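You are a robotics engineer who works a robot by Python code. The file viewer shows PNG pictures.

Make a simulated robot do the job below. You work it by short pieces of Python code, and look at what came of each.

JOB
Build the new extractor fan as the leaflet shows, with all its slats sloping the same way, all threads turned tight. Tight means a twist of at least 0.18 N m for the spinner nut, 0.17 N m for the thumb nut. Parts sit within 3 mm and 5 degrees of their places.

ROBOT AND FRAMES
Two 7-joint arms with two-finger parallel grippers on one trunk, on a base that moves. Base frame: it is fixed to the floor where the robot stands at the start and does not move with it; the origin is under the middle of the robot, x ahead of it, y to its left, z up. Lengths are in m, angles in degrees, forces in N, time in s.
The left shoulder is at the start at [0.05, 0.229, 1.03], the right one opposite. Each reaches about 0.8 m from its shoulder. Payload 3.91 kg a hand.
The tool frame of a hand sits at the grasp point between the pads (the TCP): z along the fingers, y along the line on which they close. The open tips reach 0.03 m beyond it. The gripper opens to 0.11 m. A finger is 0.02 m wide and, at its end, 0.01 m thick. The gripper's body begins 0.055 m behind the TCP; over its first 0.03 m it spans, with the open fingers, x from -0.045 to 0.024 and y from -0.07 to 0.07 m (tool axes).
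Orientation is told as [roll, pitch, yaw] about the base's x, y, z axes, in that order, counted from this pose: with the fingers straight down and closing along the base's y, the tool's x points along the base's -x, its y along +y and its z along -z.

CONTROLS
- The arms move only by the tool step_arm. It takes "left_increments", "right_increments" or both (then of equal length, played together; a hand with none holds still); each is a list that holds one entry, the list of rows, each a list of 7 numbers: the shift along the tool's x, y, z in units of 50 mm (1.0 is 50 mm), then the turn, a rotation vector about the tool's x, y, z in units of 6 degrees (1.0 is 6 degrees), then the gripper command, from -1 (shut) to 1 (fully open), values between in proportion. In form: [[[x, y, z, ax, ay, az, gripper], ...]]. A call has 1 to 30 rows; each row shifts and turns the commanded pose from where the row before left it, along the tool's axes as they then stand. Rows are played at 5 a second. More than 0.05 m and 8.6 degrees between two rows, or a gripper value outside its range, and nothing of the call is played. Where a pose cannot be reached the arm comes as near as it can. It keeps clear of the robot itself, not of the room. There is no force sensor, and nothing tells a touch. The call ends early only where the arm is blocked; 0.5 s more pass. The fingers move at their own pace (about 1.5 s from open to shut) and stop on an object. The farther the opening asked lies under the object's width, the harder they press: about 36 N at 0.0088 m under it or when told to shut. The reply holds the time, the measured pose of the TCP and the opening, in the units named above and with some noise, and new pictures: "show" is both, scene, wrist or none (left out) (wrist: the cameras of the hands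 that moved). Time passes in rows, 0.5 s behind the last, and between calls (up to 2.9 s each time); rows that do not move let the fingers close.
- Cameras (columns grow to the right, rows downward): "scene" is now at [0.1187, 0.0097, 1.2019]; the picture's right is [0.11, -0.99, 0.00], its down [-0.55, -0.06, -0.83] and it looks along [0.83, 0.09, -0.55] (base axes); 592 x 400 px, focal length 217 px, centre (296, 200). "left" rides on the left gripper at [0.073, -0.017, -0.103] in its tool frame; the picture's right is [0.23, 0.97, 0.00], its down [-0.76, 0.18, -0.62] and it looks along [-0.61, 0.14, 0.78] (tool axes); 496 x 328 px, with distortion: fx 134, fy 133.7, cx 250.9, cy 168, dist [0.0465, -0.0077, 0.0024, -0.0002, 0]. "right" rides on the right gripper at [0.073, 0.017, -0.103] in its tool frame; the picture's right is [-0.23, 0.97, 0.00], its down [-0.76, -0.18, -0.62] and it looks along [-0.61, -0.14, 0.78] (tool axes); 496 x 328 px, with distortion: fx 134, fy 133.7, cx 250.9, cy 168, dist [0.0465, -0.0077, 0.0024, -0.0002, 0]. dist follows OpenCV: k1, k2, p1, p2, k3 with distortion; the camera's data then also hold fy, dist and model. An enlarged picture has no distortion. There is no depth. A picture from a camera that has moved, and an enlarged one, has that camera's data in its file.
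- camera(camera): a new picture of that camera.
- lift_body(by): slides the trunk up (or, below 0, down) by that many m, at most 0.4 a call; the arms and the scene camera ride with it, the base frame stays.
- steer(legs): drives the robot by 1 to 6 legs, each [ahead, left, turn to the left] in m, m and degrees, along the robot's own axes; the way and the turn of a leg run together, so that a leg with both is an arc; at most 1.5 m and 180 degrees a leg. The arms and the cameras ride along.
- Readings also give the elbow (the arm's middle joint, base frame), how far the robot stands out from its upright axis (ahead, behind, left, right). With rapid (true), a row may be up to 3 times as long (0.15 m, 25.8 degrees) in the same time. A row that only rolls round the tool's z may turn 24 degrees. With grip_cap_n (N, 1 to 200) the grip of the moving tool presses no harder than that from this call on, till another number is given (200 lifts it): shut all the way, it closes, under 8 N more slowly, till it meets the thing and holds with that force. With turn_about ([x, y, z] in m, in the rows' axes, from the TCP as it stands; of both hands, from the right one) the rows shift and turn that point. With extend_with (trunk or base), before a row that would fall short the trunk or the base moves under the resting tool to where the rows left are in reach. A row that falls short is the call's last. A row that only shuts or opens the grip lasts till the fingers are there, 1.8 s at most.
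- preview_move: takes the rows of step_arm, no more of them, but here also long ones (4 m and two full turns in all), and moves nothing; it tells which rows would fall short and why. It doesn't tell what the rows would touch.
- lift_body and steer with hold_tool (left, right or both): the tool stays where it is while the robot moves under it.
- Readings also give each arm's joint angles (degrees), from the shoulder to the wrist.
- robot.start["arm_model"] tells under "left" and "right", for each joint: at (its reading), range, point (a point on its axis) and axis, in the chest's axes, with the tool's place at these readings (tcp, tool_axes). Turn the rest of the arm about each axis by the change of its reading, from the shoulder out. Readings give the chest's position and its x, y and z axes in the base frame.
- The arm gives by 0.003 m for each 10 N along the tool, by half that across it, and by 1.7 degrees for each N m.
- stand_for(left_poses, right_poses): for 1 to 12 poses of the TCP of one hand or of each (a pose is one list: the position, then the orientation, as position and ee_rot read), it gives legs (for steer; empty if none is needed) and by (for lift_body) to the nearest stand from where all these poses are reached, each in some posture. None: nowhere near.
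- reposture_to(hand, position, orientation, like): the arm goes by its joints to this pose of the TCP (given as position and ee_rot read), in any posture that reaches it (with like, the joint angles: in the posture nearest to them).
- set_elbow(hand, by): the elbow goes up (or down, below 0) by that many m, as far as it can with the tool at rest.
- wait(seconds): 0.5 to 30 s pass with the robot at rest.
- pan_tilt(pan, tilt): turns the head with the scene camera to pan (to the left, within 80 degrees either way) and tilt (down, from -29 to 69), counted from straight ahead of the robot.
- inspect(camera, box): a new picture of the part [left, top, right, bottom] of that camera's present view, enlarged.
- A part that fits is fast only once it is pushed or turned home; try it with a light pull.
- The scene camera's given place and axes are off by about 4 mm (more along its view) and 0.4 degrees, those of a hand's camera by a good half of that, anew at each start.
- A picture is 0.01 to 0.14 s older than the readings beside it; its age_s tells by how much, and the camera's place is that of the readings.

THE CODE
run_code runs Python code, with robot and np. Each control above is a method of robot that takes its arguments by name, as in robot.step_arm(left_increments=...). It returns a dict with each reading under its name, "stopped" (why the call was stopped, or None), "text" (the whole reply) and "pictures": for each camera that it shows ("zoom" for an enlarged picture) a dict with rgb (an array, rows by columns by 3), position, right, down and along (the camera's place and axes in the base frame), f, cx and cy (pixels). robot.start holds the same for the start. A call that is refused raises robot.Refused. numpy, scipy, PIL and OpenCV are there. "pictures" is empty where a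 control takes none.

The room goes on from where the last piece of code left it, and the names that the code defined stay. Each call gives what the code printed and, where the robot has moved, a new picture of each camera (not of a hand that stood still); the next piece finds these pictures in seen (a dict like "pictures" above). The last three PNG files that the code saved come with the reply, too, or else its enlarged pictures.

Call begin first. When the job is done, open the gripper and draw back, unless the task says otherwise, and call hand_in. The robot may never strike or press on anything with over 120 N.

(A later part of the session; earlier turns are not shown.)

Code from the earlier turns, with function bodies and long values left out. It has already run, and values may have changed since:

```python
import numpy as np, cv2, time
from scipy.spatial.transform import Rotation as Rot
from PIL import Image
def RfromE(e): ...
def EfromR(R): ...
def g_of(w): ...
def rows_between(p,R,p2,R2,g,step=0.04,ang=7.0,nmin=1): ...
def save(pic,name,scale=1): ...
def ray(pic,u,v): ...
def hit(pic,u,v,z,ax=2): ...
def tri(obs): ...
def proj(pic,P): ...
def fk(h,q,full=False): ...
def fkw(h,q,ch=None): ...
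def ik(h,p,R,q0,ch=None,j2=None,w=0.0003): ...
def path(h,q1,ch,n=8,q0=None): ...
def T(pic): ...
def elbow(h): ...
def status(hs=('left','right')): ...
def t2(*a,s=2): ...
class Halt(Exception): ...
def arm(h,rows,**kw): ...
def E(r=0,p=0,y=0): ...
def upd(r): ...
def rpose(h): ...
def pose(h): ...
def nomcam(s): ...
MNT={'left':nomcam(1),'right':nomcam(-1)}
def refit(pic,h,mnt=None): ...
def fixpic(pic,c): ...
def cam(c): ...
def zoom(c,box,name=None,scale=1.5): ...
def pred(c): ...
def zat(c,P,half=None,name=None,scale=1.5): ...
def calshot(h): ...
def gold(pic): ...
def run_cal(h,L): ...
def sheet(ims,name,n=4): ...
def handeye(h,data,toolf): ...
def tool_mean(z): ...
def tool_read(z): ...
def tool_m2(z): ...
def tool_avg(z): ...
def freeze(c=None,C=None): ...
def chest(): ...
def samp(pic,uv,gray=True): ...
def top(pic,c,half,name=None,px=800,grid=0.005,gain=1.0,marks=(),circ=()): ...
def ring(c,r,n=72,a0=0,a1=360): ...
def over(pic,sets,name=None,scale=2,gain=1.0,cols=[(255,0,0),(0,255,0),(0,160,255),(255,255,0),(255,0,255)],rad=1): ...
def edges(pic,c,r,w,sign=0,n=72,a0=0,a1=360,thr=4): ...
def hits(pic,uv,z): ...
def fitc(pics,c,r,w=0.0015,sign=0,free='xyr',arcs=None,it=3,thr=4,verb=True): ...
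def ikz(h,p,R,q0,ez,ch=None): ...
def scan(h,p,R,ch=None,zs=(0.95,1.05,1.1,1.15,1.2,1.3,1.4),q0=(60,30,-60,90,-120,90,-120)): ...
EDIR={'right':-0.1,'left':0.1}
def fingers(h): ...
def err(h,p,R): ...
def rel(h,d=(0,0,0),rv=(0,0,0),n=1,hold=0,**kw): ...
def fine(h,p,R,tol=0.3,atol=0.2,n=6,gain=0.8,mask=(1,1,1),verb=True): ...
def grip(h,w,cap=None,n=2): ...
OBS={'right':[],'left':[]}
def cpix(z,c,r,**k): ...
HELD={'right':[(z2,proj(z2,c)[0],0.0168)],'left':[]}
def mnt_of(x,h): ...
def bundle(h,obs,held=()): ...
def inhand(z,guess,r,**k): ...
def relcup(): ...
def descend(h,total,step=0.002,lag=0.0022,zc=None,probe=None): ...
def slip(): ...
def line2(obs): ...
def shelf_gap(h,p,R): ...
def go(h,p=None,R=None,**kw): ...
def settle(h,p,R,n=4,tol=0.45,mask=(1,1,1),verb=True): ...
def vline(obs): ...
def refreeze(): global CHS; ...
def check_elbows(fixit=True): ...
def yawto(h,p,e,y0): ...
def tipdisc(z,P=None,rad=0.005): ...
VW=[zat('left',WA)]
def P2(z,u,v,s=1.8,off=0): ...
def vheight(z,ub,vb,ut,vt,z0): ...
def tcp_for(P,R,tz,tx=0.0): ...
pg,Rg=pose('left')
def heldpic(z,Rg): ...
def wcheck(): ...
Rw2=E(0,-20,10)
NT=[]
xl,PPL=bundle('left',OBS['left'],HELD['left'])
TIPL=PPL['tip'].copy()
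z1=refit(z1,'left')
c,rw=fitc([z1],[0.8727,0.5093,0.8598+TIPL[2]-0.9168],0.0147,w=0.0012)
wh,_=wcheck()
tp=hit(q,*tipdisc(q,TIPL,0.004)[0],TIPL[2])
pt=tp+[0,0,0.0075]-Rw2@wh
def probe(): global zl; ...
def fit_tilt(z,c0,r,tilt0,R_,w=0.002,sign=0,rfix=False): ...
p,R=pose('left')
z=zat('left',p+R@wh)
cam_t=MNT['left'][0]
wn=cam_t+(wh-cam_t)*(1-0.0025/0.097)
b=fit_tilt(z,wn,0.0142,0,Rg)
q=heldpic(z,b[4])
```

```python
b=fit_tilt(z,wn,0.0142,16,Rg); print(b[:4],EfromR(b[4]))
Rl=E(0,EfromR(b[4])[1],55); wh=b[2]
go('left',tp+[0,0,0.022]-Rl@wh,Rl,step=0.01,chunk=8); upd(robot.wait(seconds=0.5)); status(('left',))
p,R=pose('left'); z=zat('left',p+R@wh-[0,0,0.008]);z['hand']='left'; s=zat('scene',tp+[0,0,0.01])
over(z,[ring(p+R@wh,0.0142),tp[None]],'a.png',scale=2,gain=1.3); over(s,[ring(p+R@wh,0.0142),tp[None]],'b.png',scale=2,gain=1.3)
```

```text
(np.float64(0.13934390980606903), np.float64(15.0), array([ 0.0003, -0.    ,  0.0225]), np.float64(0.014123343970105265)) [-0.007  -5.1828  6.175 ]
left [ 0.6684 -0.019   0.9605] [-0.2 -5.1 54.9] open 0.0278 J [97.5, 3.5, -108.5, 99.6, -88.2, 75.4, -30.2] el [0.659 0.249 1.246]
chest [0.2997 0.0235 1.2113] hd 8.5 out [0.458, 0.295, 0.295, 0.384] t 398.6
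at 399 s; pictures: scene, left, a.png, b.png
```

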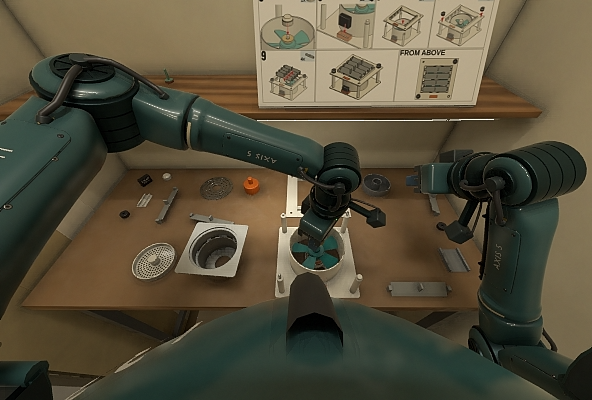

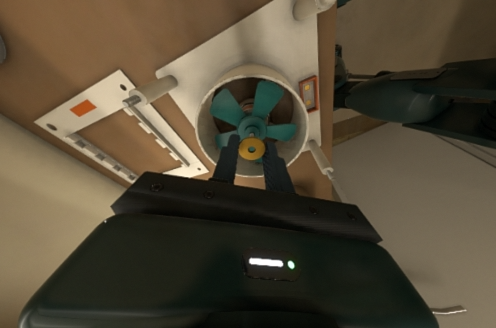

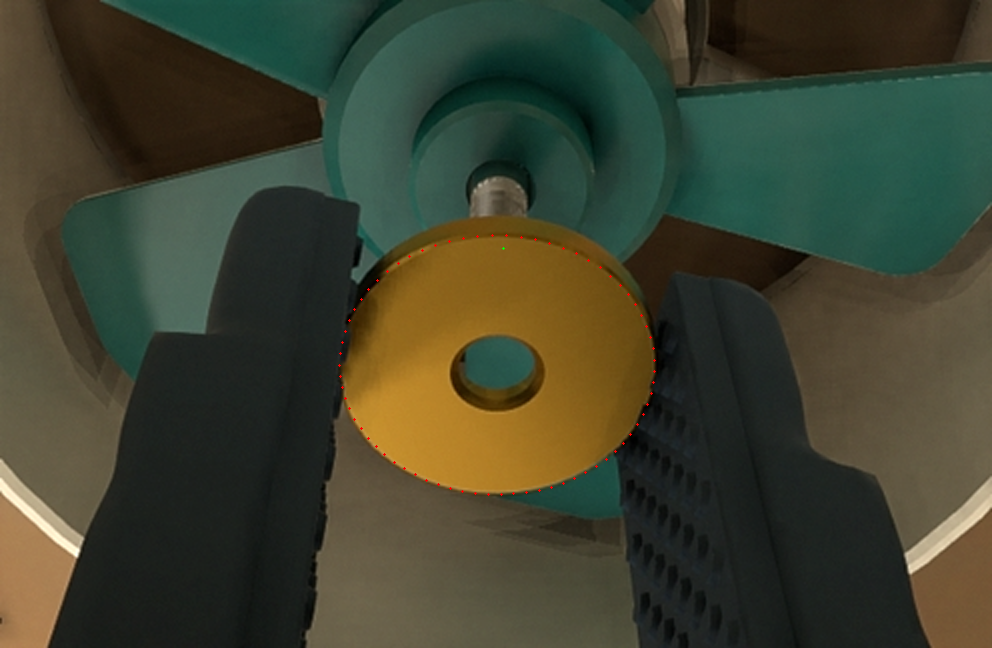

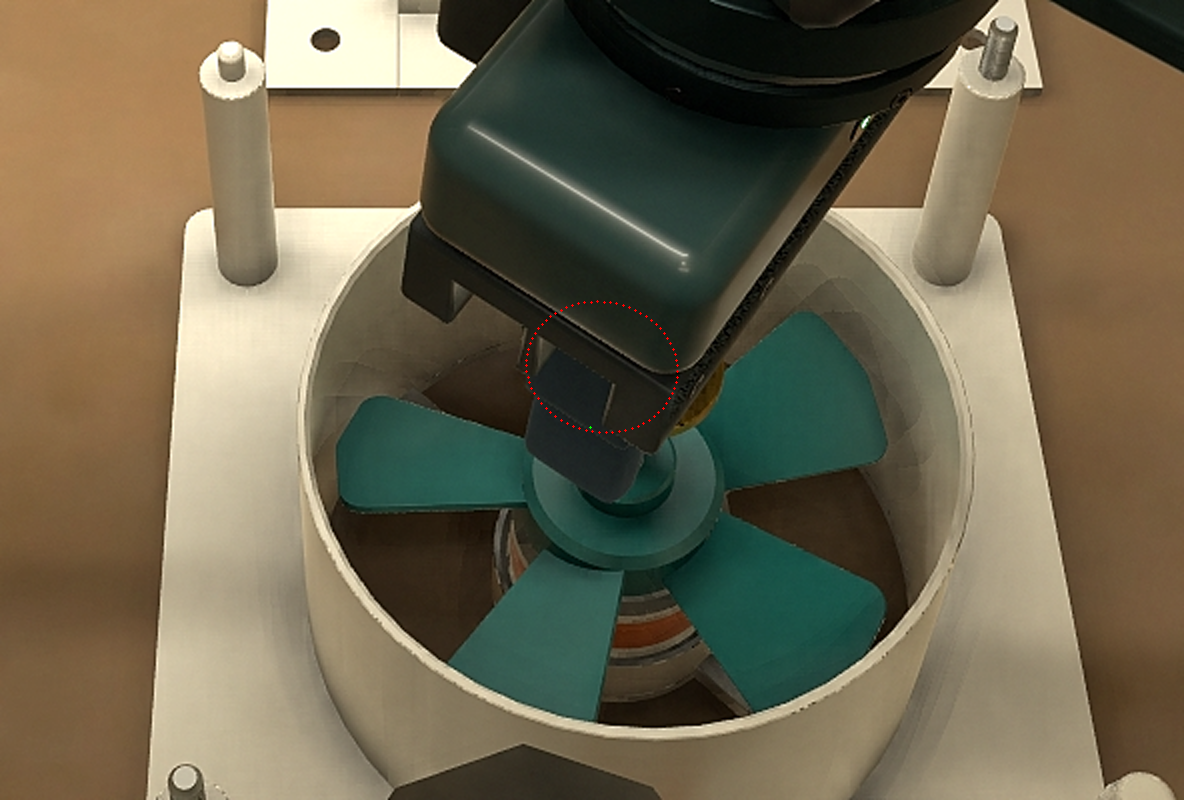

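```python
PIT=-5.2
for y in(120,172):
    Rl=E(0,PIT,y); go('left',tp+[0,0,0.03]-Rl@wh,Rl,step=0.01,chunk=8,ang=8)
upd(robot.wait(seconds=0.5)); status(('left',))
p,R=pose('left'); z=zat('left',p+R@wh-[0,0,0.008]);z['hand']='left'; s=zat('scene',tp+[0,0,0.01])
over(z,[ring(p+R@wh,0.0142),tp[None]],'a.png',scale=2,gain=1.3); over(s,[ring(p+R@wh,0.0142),tp[None]],'b.png',scale=2,gain=1.3)
```

```text
left [ 0.6699 -0.0173  0.9675] [ -0.1  -5.4 171.7] open 0.0278 J [99.7, 5.3, -109.7, 96.2, -76.4, 71.7, 77.7] el [0.655 0.258 1.254]
chest [0.2997 0.0235 1.2085] hd 8.5 out [0.482, 0.295, 0.295, 0.384] t 403.5
at 403 s; pictures: scene, left, a.png, b.png
```

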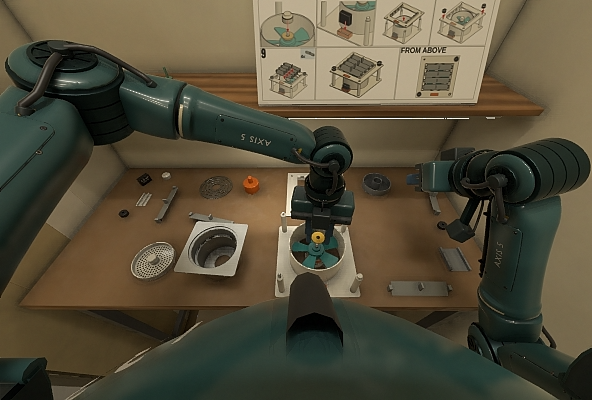

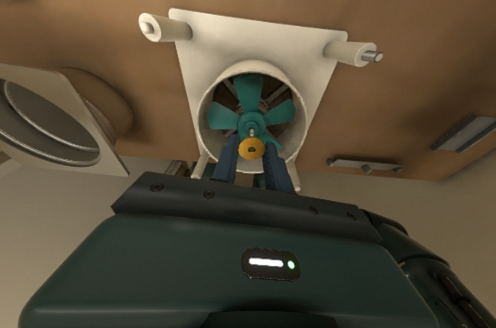

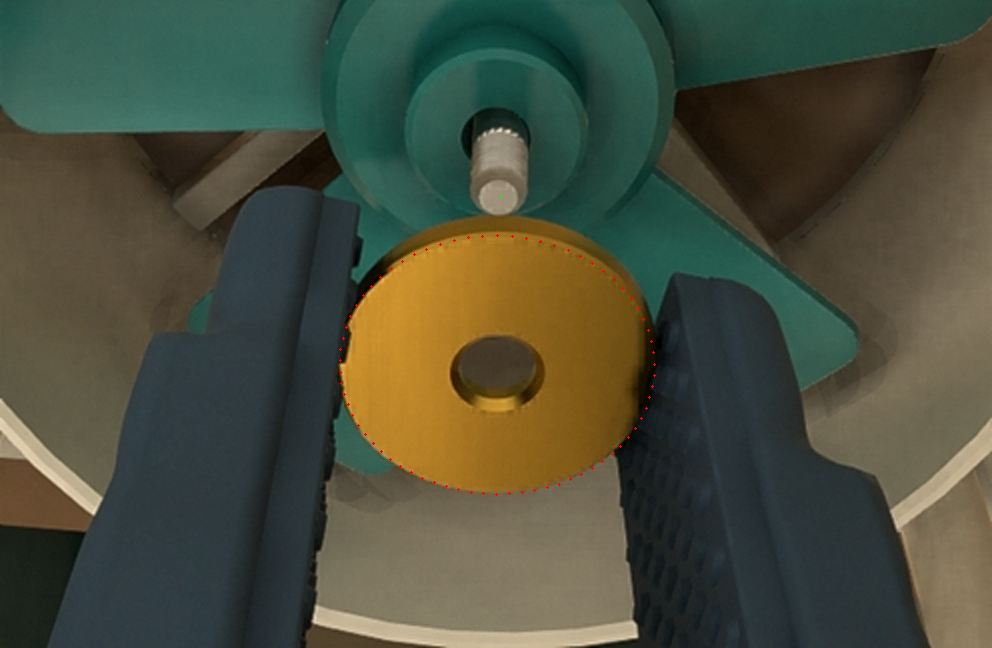

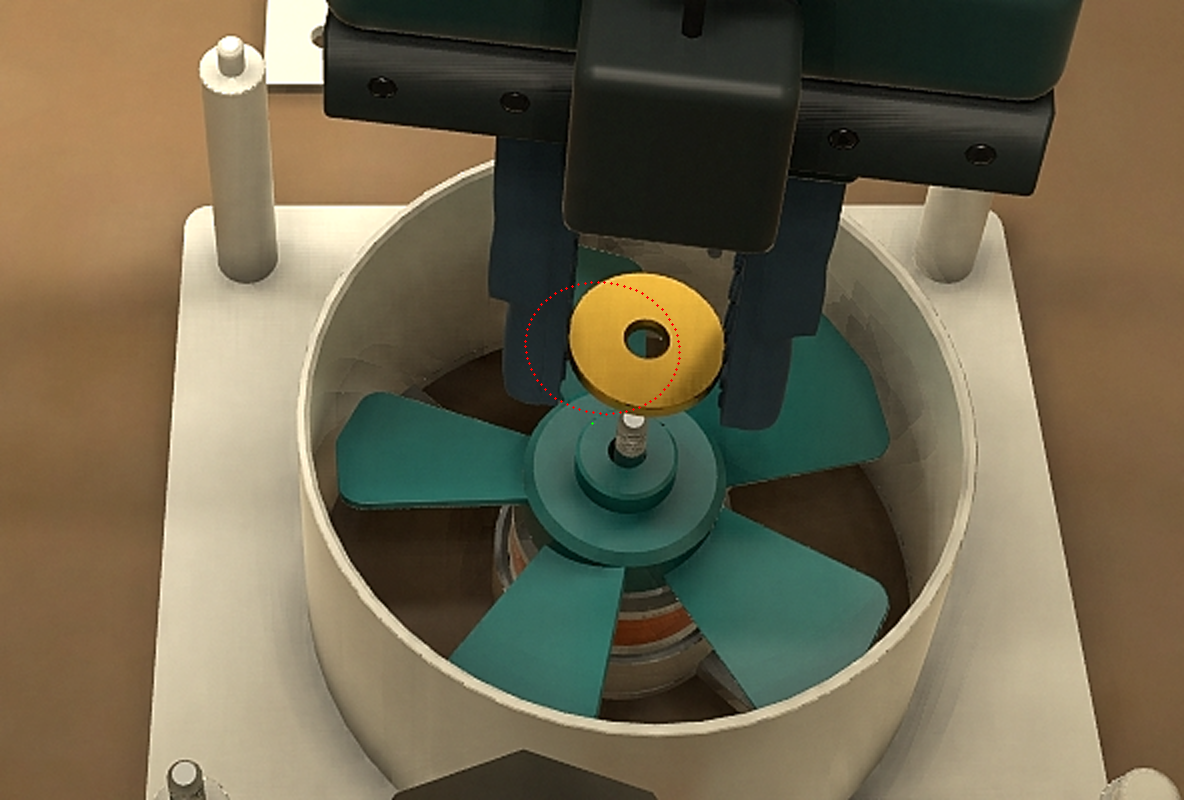

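```python
src14=r'''
def anchor(pic,P,uv):
    """shift the camera so that the known point P falls on the pixel uv"""
    o,d=ray(pic,*uv);w=np.array(P)-o;q=dict(pic);q['position']=o+(w-d*(w@d));return q
'''
open('lib.py','a').write(src14); exec(src14)
za=anchor(z,tp,(498/2,196/2)); sa=anchor(s,tp,(633/2,421/2)); print((za['position']-z['position'])*1000,(sa['position']-s['position'])*1000)
W,e=tri([(za,497.5/2,373/2),(sa,647/2,340/2)]); print(W,e,(W-tp)*1000)
Wf=W-(za['position']-z['position']); wh=R.T@(Wf-p); print('in hand',wh*1000)
tp=tp-(za['position']-z['position'])
c,r_=fitc([za,sa],W,0.0142,w=0.0007,free='xyzr')
```

```text
[-0.0476 -0.4147  0.0421] [-0.0739  7.8167 -0.8985]
[ 0.6686 -0.0173  0.9456] [0.03, 0.03] [-0.6858 -0.4298 30.0382]
in hand [ 0.7495 -0.1313 21.9268]
circle mm [668.83 -17.28 945.6   14.35] n [69, 72] mad 0.118
at 403 s; pictures: none, as the robot has not moved
```

```python
Rg=R.copy(); rw=0.0142
q=heldpic(z,Rg); wc,rw=fitc([q],Rg@wh,rw,w=0.001); wh_img=Rg.T@wc
def probe():
    global zl
    p,R=pose('left');zl=zat('left',p+R@wh);zl['hand']='left';q=heldpic(zl,Rg);c,r=fitc([q],Rg@wh_img,rw,w=0.0015,verb=False);return ((Rg.T@c-wh_img)*1000).round(2),round(r*1000,2),((p+R@wh-tp)*1000).round(1)
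pt=tp+[0,0,0.008]-Rl@wh
go('left',pt,Rl,step=0.005); settle('left',pt,Rl); print(probe())
s=zat('scene',tp+[0,0,0.01],name='b.png')
zc=descend('left',0.009,step=0.0015,lag=0.002,zc=pt[2],probe=probe)
over(zl,[tp[None]],'a.png',scale=2,gain=1.3)
```

```text
circle mm [ -1.11   0.43 -21.9   14.25] n [71] mad 0.116
settle 2 [ 0.24 -0.04  0.07] [-0.26 -0.17 -0.14]
(array([-0.03, -0.02,  0.  ]), np.float64(14.26), array([-0.3,  0.1,  7.9]))
cmd 943.9 [670.7 -16.5 943.7] [ -0.2  -5.4 172.2] lag -0.2 0.0278 (array([-0.03,  0.  ,  0.  ]), np.float64(14.27), array([0.1, 0.3, 6.3]))
cmd 942.4 [670.7 -15.8 942.6] [ -0.2  -5.3 172.2] lag 0.2 0.0278 (array([-0.02,  0.  ,  0.  ]), np.float64(14.27), array([0.1, 1.1, 5.2]))
cmd 940.9 [671.6 -15.6 941.6] [ -0.2  -5.4 172.2] lag 0.7 0.0278 (array([-0.03, -0.01,  0.  ]), np.float64(14.26), array([1. , 1.2, 4.2]))
cmd 939.4 [670.5 -16.2 939.8] [ -0.2  -5.3 172.1] lag 0.3 0.0278 (array([-0.03, -0.01,  0.  ]), np.float64(14.26), array([-0.1,  0.7,  2.3]))
cmd 937.9 [670.9 -15.8 938. ] [ -0.3  -5.3 172.1] lag 0.0 0.0278 (array([ 0.07,  0.09, -0.01]), np.float64(14.23), array([0.3, 1.1, 0.5]))
cmd 936.4 [670.5 -16.1 936.3] [ -0.3  -5.4 172.1] lag -0.1 0.0278 (array([ 0.03,  0.05, -0.  ]), np.float64(14.24), array([-0.2,  0.8, -1.1]))
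at 410 s; pictures: scene, left, b.png, a.png
```

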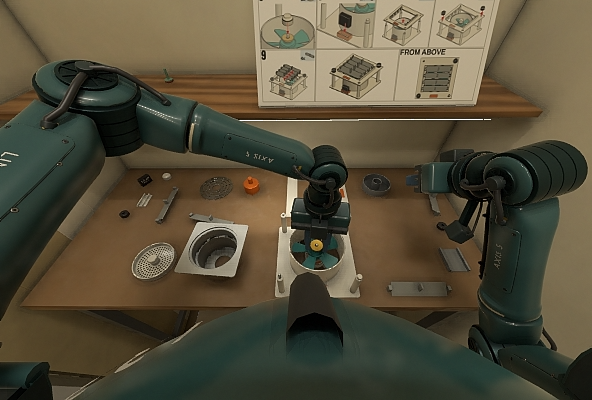

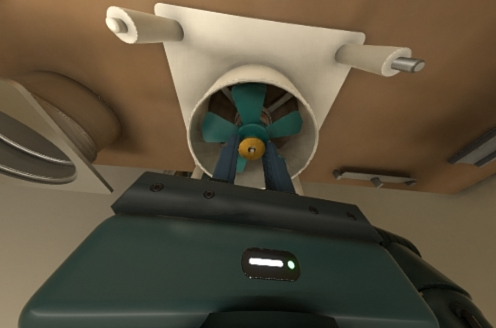

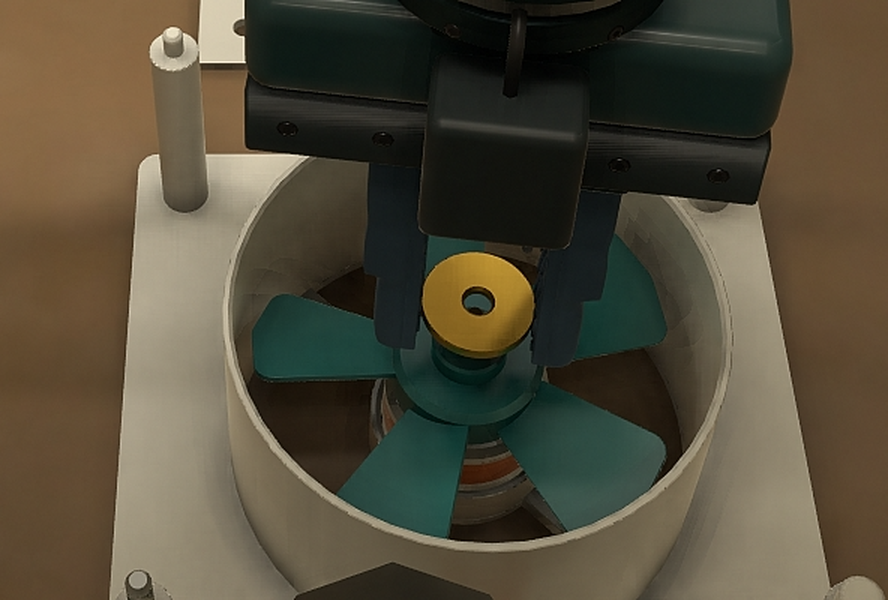

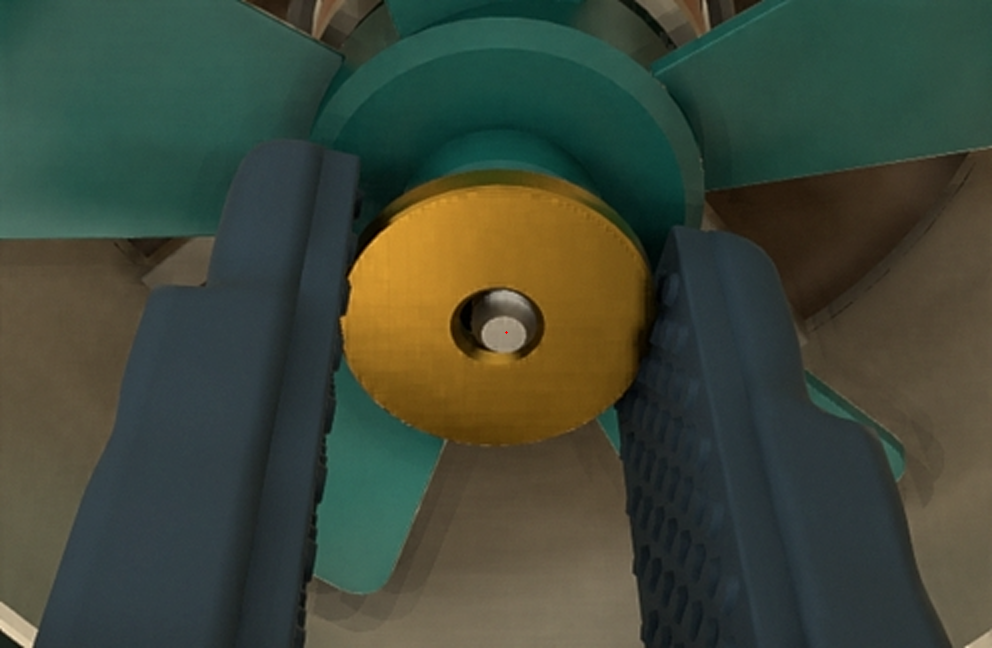

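```python
rel('left',[0,-0.0006,0])
zc=descend('left',0.009,step=0.0015,lag=0.0018,zc=zc,probe=probe)
over(zl,[tp[None]],'a.png',scale=2,gain=1.3); s=zat('scene',tp+[0,-0.008,0.0],name='b.png')
```

```text
cmd 934.9 [671.  -15.9 935.2] [ -0.3  -5.4 172.2] lag 0.3 0.0278 (array([ 0.01,  0.04, -0.  ]), np.float64(14.26), array([ 0.4,  1. , -2.2]))
cmd 933.4 [670.4 -16.1 934.1] [ -0.3  -5.4 172.1] lag 0.6 0.0278 (array([-0.12, -0.09,  0.01]), np.float64(14.18), array([-0.3,  0.8, -3.3]))
cmd 931.9 [670.7 -16.2 932.4] [ -0.2  -5.3 172.1] lag 0.5 0.0278 (array([ 0.04,  0.05, -0.  ]), np.float64(14.23), array([ 0.1,  0.6, -5. ]))
cmd 930.4 [670.3 -16.5 930.7] [ -0.2  -5.4 172.1] lag 0.3 0.0278 (array([-0.12, -0.09,  0.01]), np.float64(14.17), array([-0.4,  0.4, -6.7]))
cmd 928.9 [670.3 -16.1 929.6] [ -0.1  -5.3 172. ] lag 0.7 0.0278 (array([ 0.02,  0.13, -0.  ]), np.float64(14.27), array([-0.4,  0.8, -7.8]))
cmd 927.4 [670.9 -15.8 929.8] [ -0.2  -5.3 172.1] lag 2.3 0.0278 (array([-0.12, -0.08,  0.01]), np.float64(14.17), array([ 0.3,  1.1, -7.7]))
at 414 s; pictures: scene, left, a.png, b.png
```

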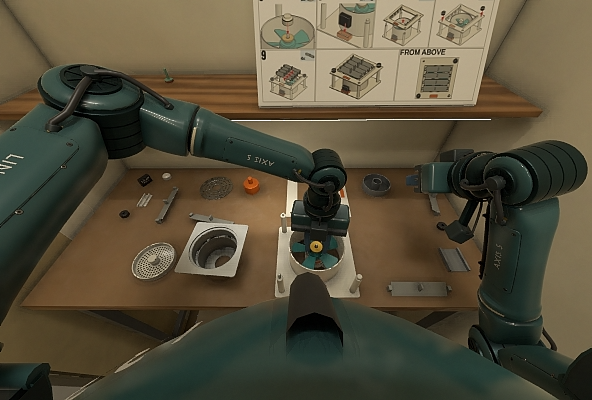

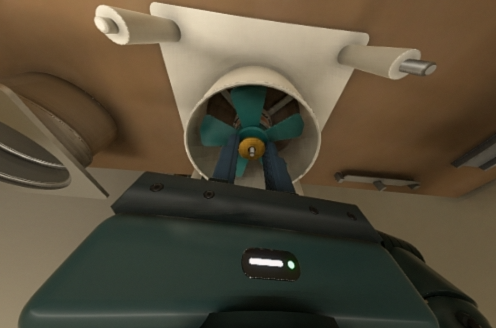

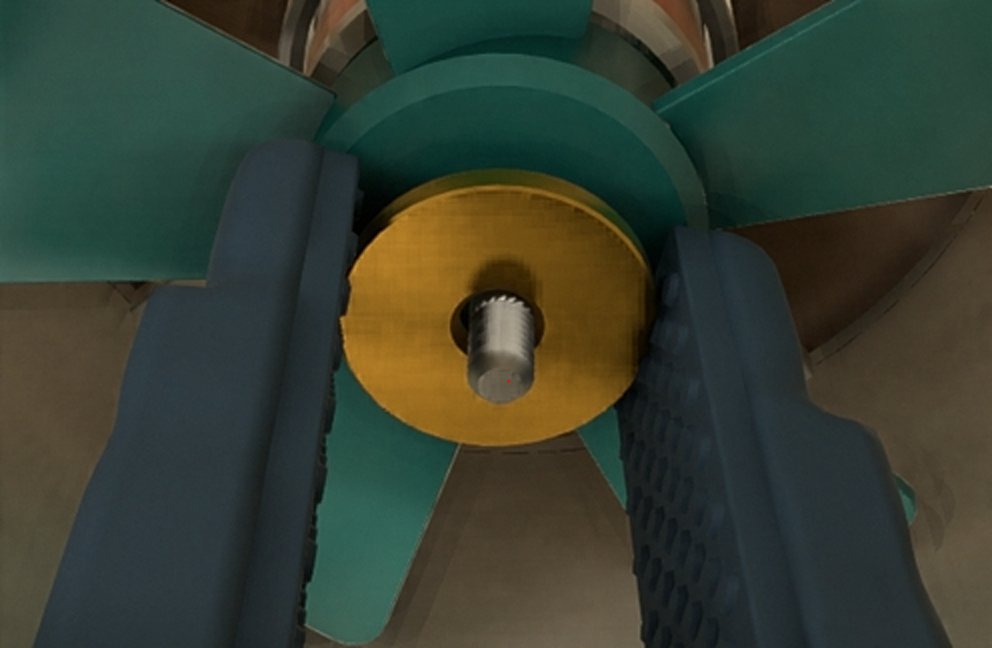

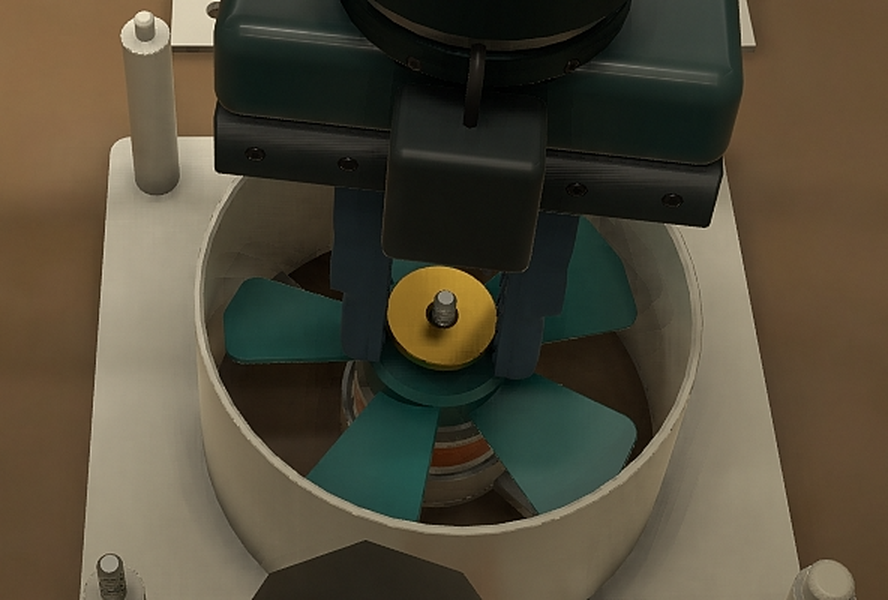

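```python
rel('left',[0,0,0.0018],hold=1); grip('left',0.042,n=3)
rel('left',[0,0,0.006],n=2,hold=1)
z=zat('left',tp-[0,0,0.004]); u,v=proj(z,tp-[0,0,0.004])[0].astype(int)
Image.fromarray(z['rgb'][v-45:v+45,u-45:u+45]).resize((900,900),Image.BICUBIC).save('a.png')
go('left',[0.668,-0.016,0.975],Rl,step=0.012); upd(robot.wait(seconds=0.5))
z=zat('left',tp); s=zat('scene',tp+[0,-0.008,0.0],name='b.png')
fitc([z],tp-[0,0,0.008],0.0142,w=0.001)
print(hit(z,*tipdisc(z,tp,0.003)[0],tp[2]),tp)
```

```text
opening 0.0418
circle mm [669.51 -16.47 907.52  14.31] n [72] mad 0.101
[ 0.6692 -0.0162  0.9155] [ 0.6694 -0.0165  0.9155]
at 418 s; pictures: scene, left, a.png, b.png
```

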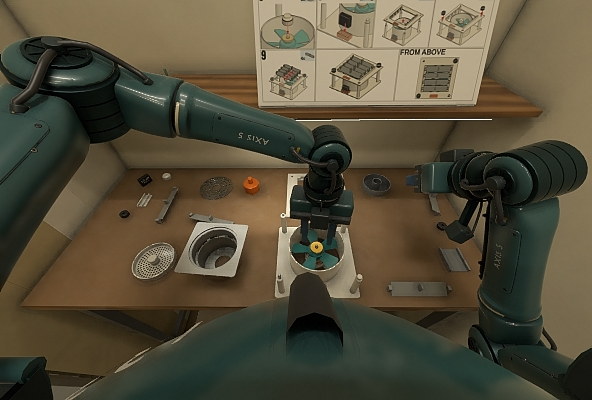

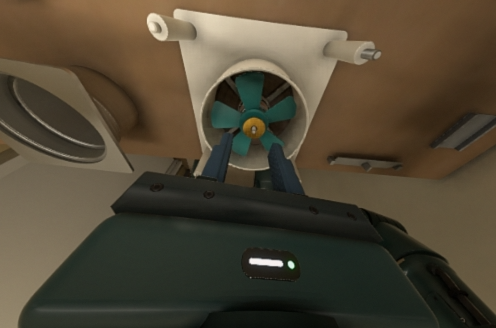

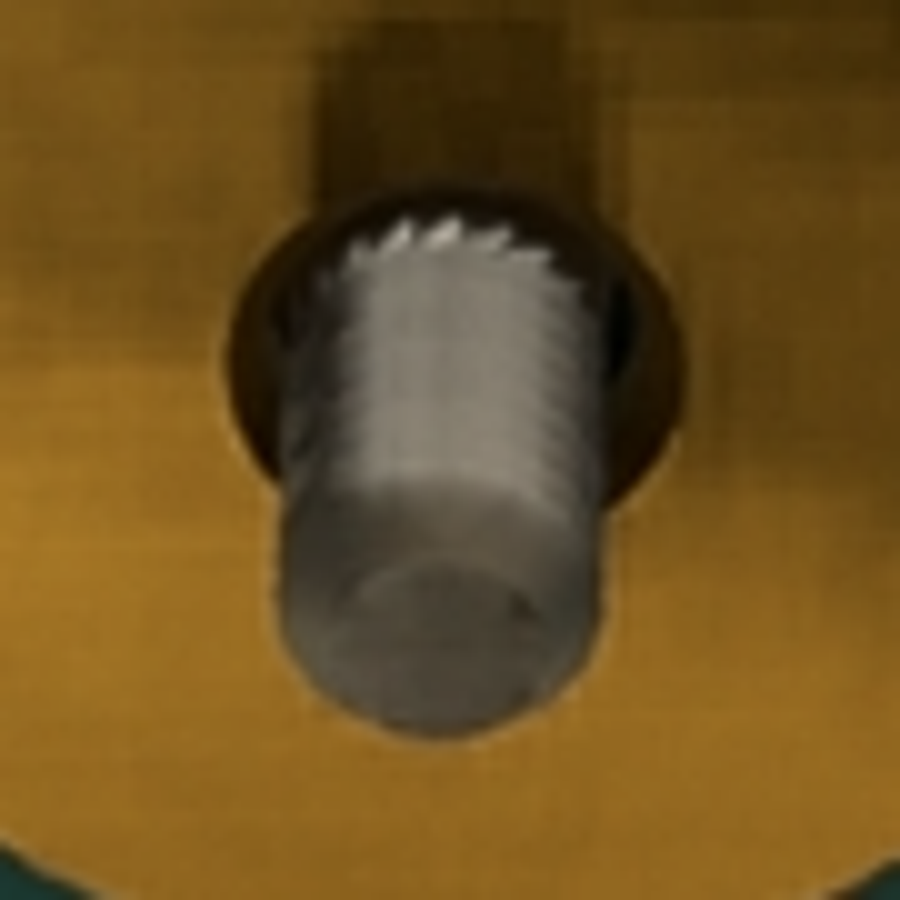

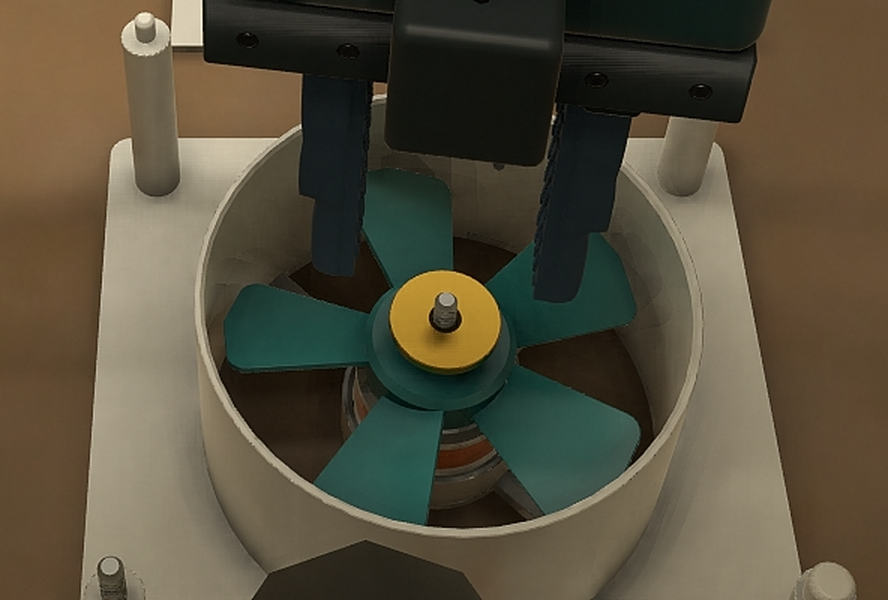

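```python
EDIR['left']=-0.1; TIPL=np.array([0.6694,-0.0164,0.9155])
go('left',[0.68,0.0,1.01],E(0,-5,100),chunk=8,ang=8)
go('left',[0.70,0.06,1.01],E(0,-30,15),chunk=6,ang=8)
r=upd(robot.set_elbow(hand='left',by=-0.3)); status(('left',))
SP=np.array([0.9767,0.4815,0.863]); Rs=E(0,-30,15)
scan('left',tcp_for(SP-[0,0,0.008],Rs,0.021),Rs,zs=(1.0,1.1,1.15,1.2))
```

```text
left [0.6992 0.0592 1.0096] [ -0.3 -29.5  15.3] open 0.0418 J [67.5, 17.2, -76.7, 120.0, -136.0, 114.8, -77.4] el [0.63  0.324 1.099]
chest [0.2997 0.0235 1.2101] hd 8.5 out [0.458, 0.295, 0.362, 0.384] t 426.1
left [0.9666 0.4788 0.8732] [  0. -30.  15.]
    [  54.   30.  -27.   39. -145.   59. -172.] err 0.0 0.0 el [0.58  0.399 1.062] wr [0.875 0.454 1.038]
    [  63.   37.  -63.   39. -120.   50. -163.] err 0.0 0.0 el [0.582 0.427 1.1  ] wr [0.875 0.454 1.038]
    [  78.   39. -107.   39.  -88.   39. -159.] err 0.0 0.0 el [0.597 0.431 1.15 ] wr [0.875 0.454 1.038]
    [  89.   32. -147.   39.  -47.   27. -167.] err 0.0 0.0 el [0.619 0.406 1.188] wr [0.875 0.454 1.038]
at 426 s; pictures: scene, left
```

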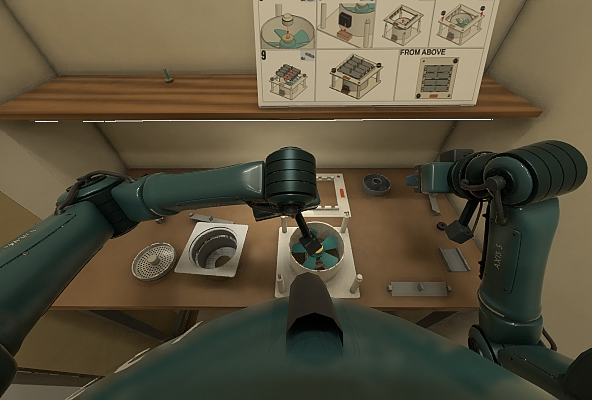

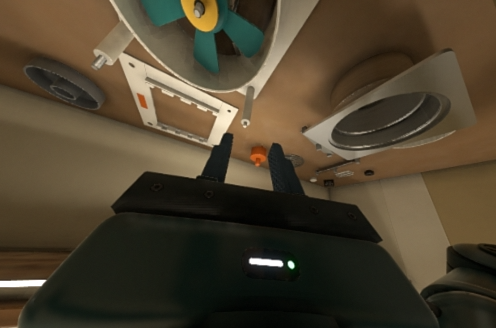

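```python
go('left',[0.80,0.22,0.99],Rs,chunk=2,step=0.025); status(('left',))
go('left',[0.83,0.38,0.965],Rs,chunk=2,step=0.025); status(('left',))
r=upd(robot.set_elbow(hand='left',by=-0.06)); status(('left',))
go('left',[0.87,0.45,0.925],Rs,chunk=1,step=0.02,w=0.04); status(('left',))
upd(robot.wait(seconds=0.5)); VP=[zat('left',SP)]; s=zat('scene',[0.93,0.47,0.92],half=70)
over(VP[0],[ring(SP,0.008)],'a.png',scale=2,gain=1.5); over(s,[],'b.png',scale=1.5,gain=1.5)
```

```text
left [0.7994 0.2199 0.9908] [ -0.2 -30.4  15.3] open 0.0418 J [76.1, 46.5, -83.7, 114.1, -130.4, 86.3, -96.8] el [0.572 0.465 1.156]
chest [0.2997 0.0235 1.2089] hd 8.5 out [0.53, 0.295, 0.501, 0.384] t 429.4
left [0.833  0.3822 0.9663] [  0.1 -30.   14.7] open 0.0418 J [40.4, 55.5, -38.8, 102.5, -135.7, 81.0, -133.4] el [0.481 0.499 1.08 ]
chest [0.2997 0.0235 1.2095] hd 8.5 out [0.563, 0.295, 0.551, 0.384] t 434.1
left [0.833  0.3815 0.9658] [ -0.  -29.9  14.7] open 0.0418 J [29.8, 42.8, -18.7, 102.5, -146.3, 90.3, -144.9] el [0.48  0.46  1.017]
chest [0.2997 0.0235 1.2095] hd 8.5 out [0.563, 0.295, 0.507, 0.384] t 435.0
left [0.8674 0.4507 0.9247] [  0.5 -29.9  14.9] open 0.0401 J [33.8, 47.9, -25.1, 85.4, -140.4, 75.1, -151.3] el [0.483 0.476 1.043]
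chest [0.2997 0.0235 1.2096] hd 8.5 out [0.597, 0.295, 0.522, 0.384] t 438.6
at 439 s; pictures: scene, left, a.png, b.png
```

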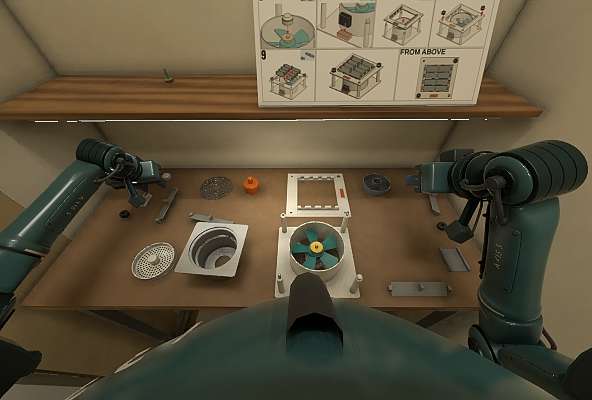

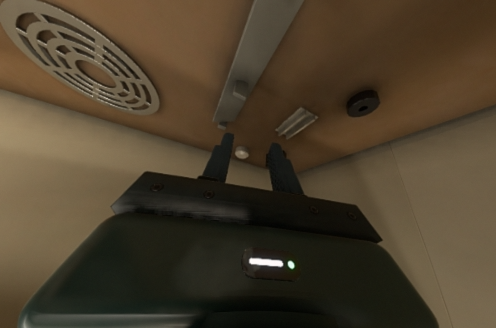

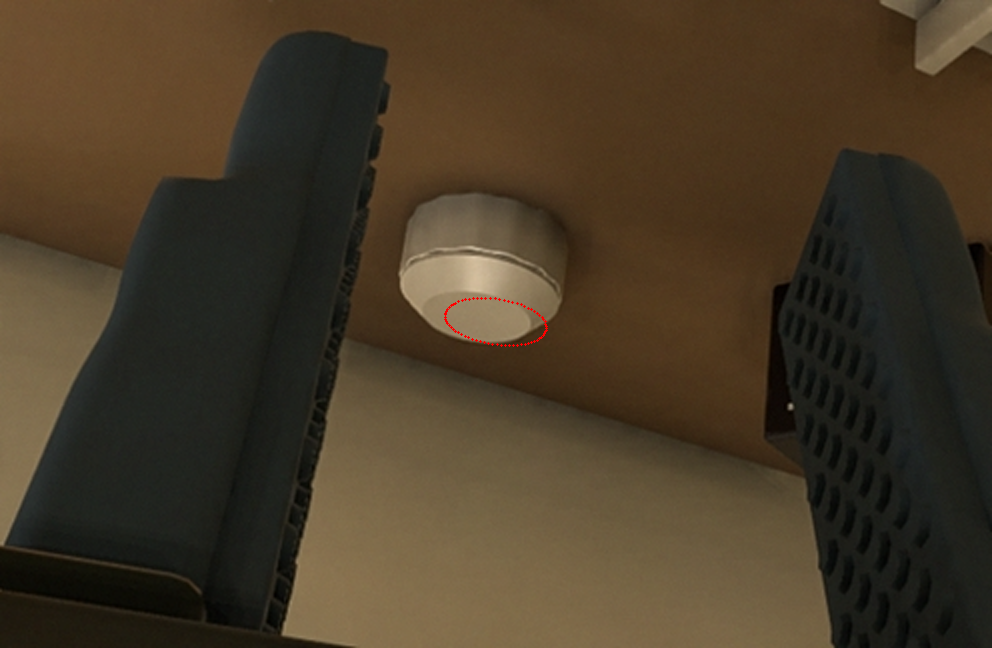

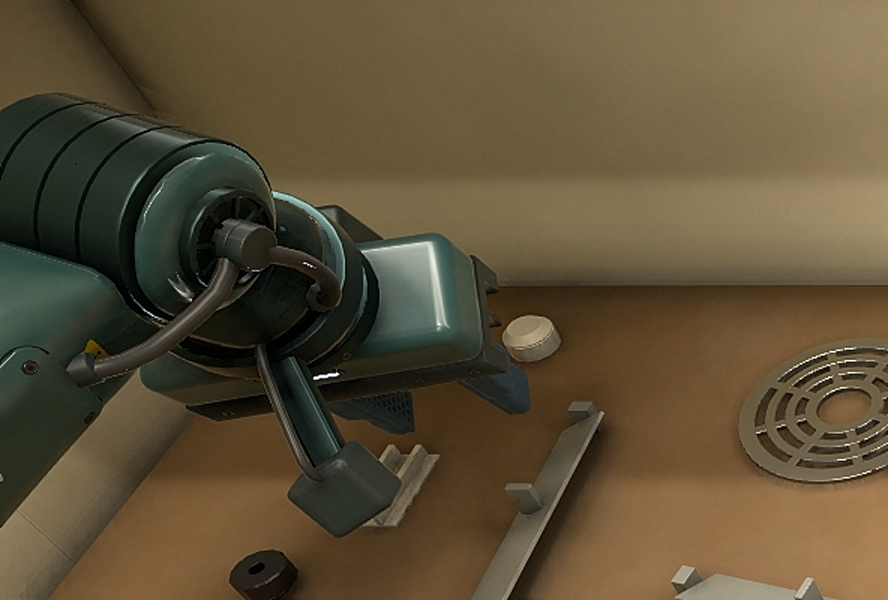

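```python
a=refit(VW[0],'left')
SP1,e=tri([(a,108/1.8,477/1.8),(VP[0],477/2,318/2)]); print(SP1,e)
print(shelf_gap('left',[0.93,0.47,0.897],Rs))
go('left',[0.90,0.463,0.907],Rs,chunk=1,step=0.02)
go('left',[0.935,0.472,0.897],Rs,chunk=1,step=0.02); upd(robot.wait(seconds=0.5)); status(('left',))
z=zat('left',SP-[0,0,0.005]); VP.append(z)
over(z,[ring(SP1,0.0085),fingers('left')],'a.png',scale=2,gain=1.5); s=zat('scene',[0.96,0.47,0.88]); over(s,[],'b.png',scale=1.5,gain=1.5)
```

```text
[0.9716 0.4776 0.8652] [1.15, 1.15]
0.011455173280956514
left [0.9348 0.4704 0.8969] [ -0.  -30.   14.9] open 0.0401 J [48.6, 40.8, -36.4, 59.3, -137.3, 64.0, -160.0] el [0.541 0.447 1.06 ]
chest [0.2997 0.0235 1.2089] hd 8.5 out [0.665, 0.295, 0.499, 0.384] t 442.5
at 443 s; pictures: scene, left, a.png, b.png
```

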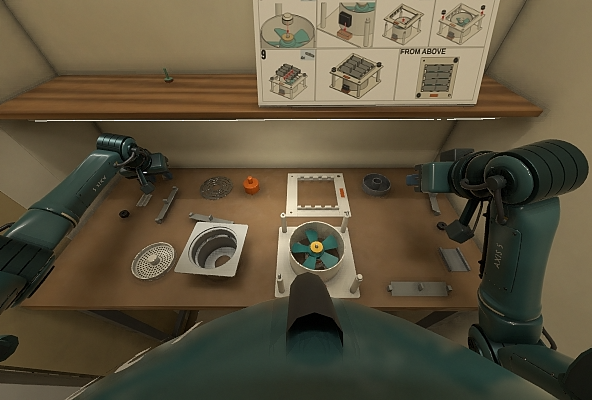

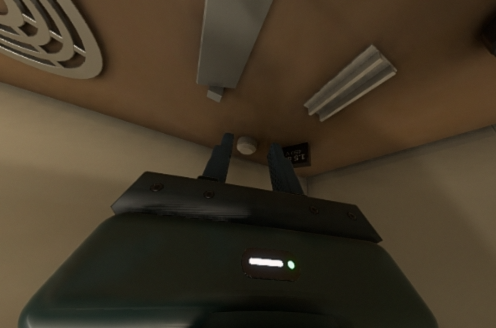

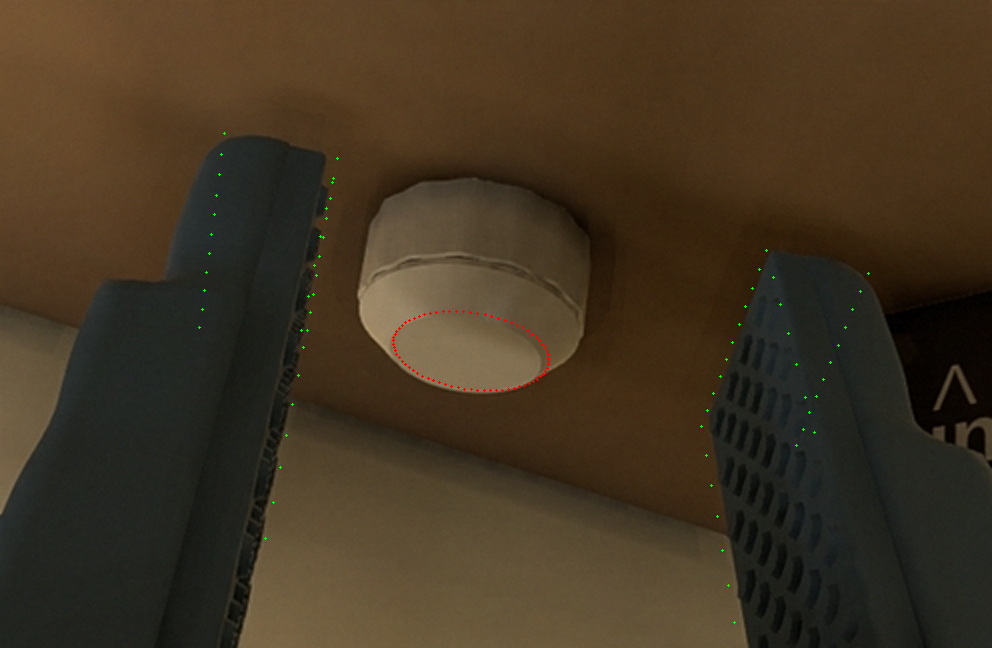

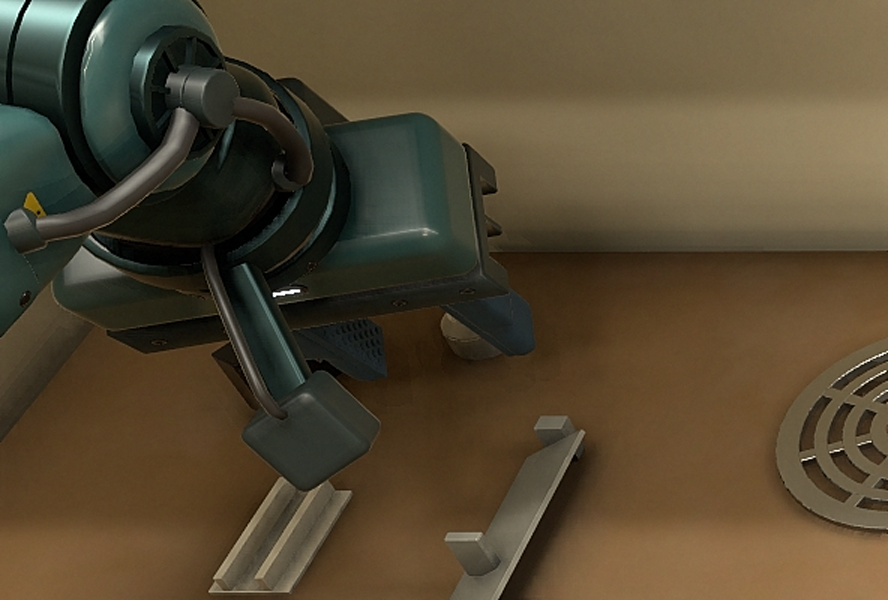

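```python
SP1,e=tri([(a,108/1.8,477/1.8),(VP[0],477/2,318/2),(VP[1],467/2,351/2)]); print(SP1,e)
print(tri([(VP[0],477/2,318/2),(VP[1],467/2,351/2)]))
c,r_=fitc([VP[1]],hit(VP[1],467/2,351/2,SP1[2]),0.0083,w=0.0006)
ims=[over(VP[1],[ring(c,r_),ring(c-[0,0,0.005],0.0125),ring(c-[0,0,h_],0.0125)],scale=2,gain=1.8) for h_ in(0.014,)]
sheet(ims,'a.png',1)
```

```text
[0.9735 0.4781 0.8641] [1.24, 1.08, 0.27]
(array([0.9584, 0.4719, 0.873 ]), [0.14, 0.14])
circle mm [974.57 478.08 864.07   8.41] n [66] mad 0.034
at 443 s; pictures: a.png
```

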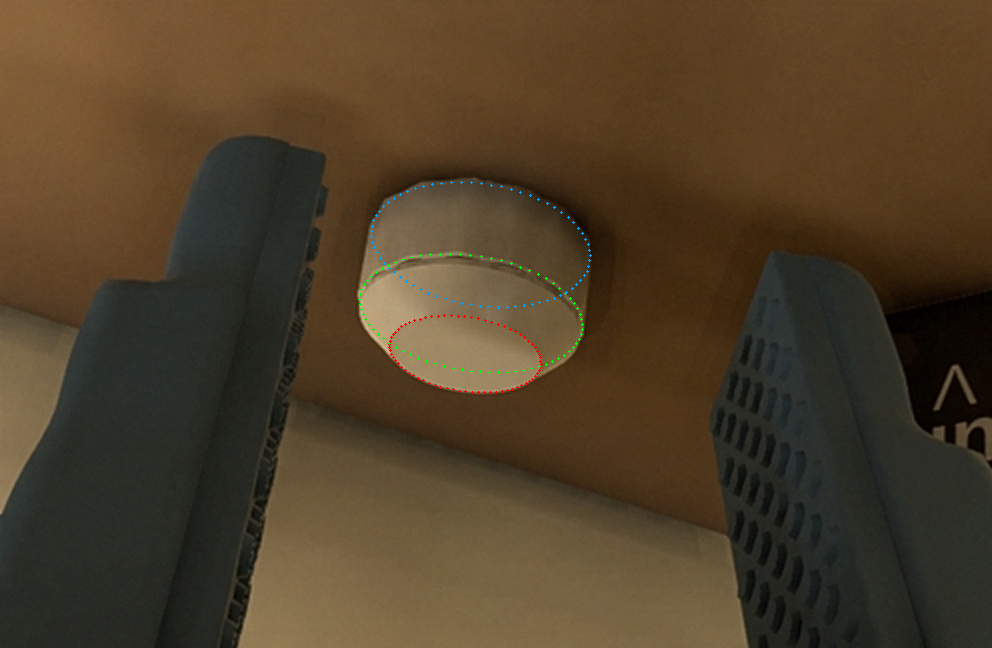

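```python
go('left',[0.952,0.473,0.888],Rs,step=0.008); settle('left',[0.952,0.473,0.888],Rs)
zc=descend('left',0.015,step=0.0015,lag=0.0018,zc=0.888)
z=zat('left',SP1-[0,0,0.005]); p,R=pose('left'); print('corner z',(p+R@[0.0095,0,0.029])[2])
over(z,[fingers('left')],'a.png',scale=2,gain=1.8)
```

```text
settle 2 [-0.08 -0.35 -0.2 ] [ 0.09 -0.01  0.13]
cmd 886.5 [952.4 473.7 886.9] [ -0.  -30.   14.9] lag 0.4 0.0401 
cmd 885.0 [952.2 473.6 885.1] [ -0.  -30.   14.8] lag 0.1 0.0401 
cmd 883.5 [952.4 473.3 884. ] [ -0.  -30.   14.8] lag 0.5 0.0401 
cmd 882.0 [953.3 473.1 882.5] [ -0.1 -30.   14.8] lag 0.5 0.0401 
cmd 880.5 [952.4 474.  880.9] [ -0.1 -30.   14.9] lag 0.4 0.0401 
cmd 879.0 [952.7 474.9 880.1] [  0.  -30.   14.8] lag 1.1 0.0402 
cmd 877.5 [953.3 474.3 880.7] [ -0.1 -30.2  14.8] lag 3.2 0.0404 
corner z 0.8508217327350005
at 449 s; pictures: scene, left, a.png
```

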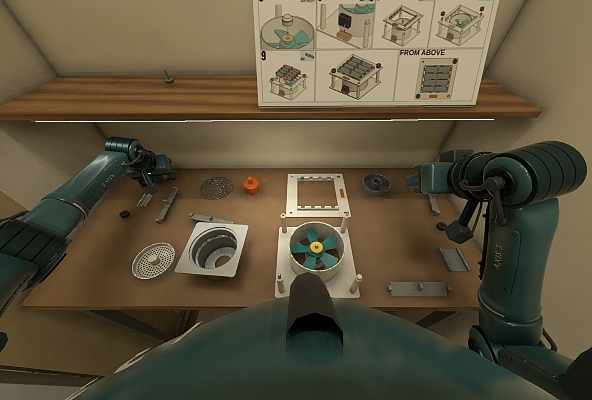

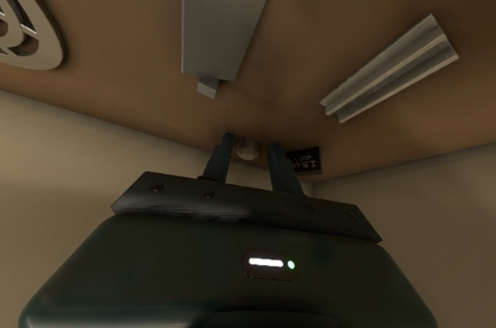

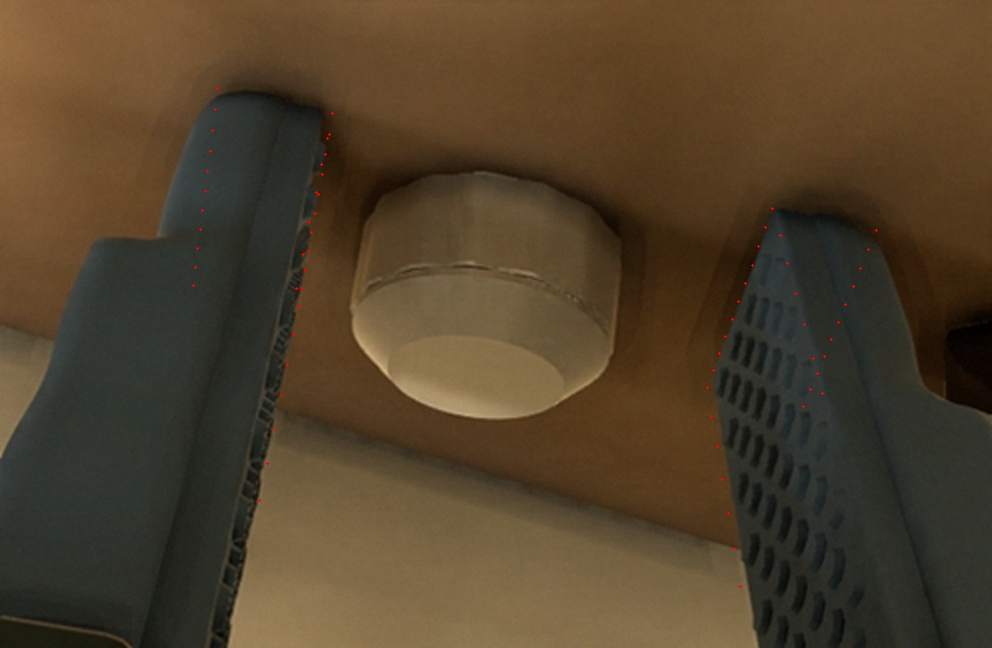

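```python
c,r_=fitc([z],hit(z,476/2,377/2,0.864),0.0084,w=0.0006)
rel('left',[0,0,0.0045],hold=1)
fw=np.array([np.cos(np.radians(15)),np.sin(np.radians(15)),0]); ps=c-fw*0.0108; ps[2]=0.8818
go('left',ps,Rs,step=0.005); settle('left',ps,Rs)
grip('left',0,cap=25,n=3); pg,Rg=pose('left')
z=zat('left',c-[0,0,0.005]); c,r_=fitc([z],c,0.0084,w=0.001); sh_=Rg.T@(c-pg); print(sh_*1000,pg)
over(z,[ring(c,r_)],'a.png',scale=2,gain=1.8)
rel('left',[-0.003,-0.001,0.008],n=3)
go('left',[0.935,0.470,0.899],Rs,step=0.012,chunk=2)
go('left',[0.90,0.463,0.91],Rs,step=0.015,chunk=2)
go('left',[0.85,0.44,0.945],Rs,step=0.02,chunk=2); status(('left',))
p,R=pose('left'); z=zat('left',p+R@sh_,name='b.png')
```

```text
circle mm [976.41 477.71 864.     8.48] n [71] mad 0.054
settle 3 [0.32 0.37 0.18] [-0.02 -0.29 -0.18]
opening 0.0247
circle mm [976.14 476.77 864.     8.48] n [70] mad 0.041
[-0.6298 -0.3273 20.6057] [0.9657 0.4743 0.8816]
Traceback (most recent call last):
  File "code78", line 11, in <module>
    go('left',[0.90,0.463,0.91],Rs,step=0.015,chunk=2)
    ~~^^^^^^^^^^^^^^^^^^^^^^^^^^^^^^^^^^^^^^^^^^^^^^^^
Halt: shelf gap 0.003
at 456 s; pictures: scene, left, a.png
```

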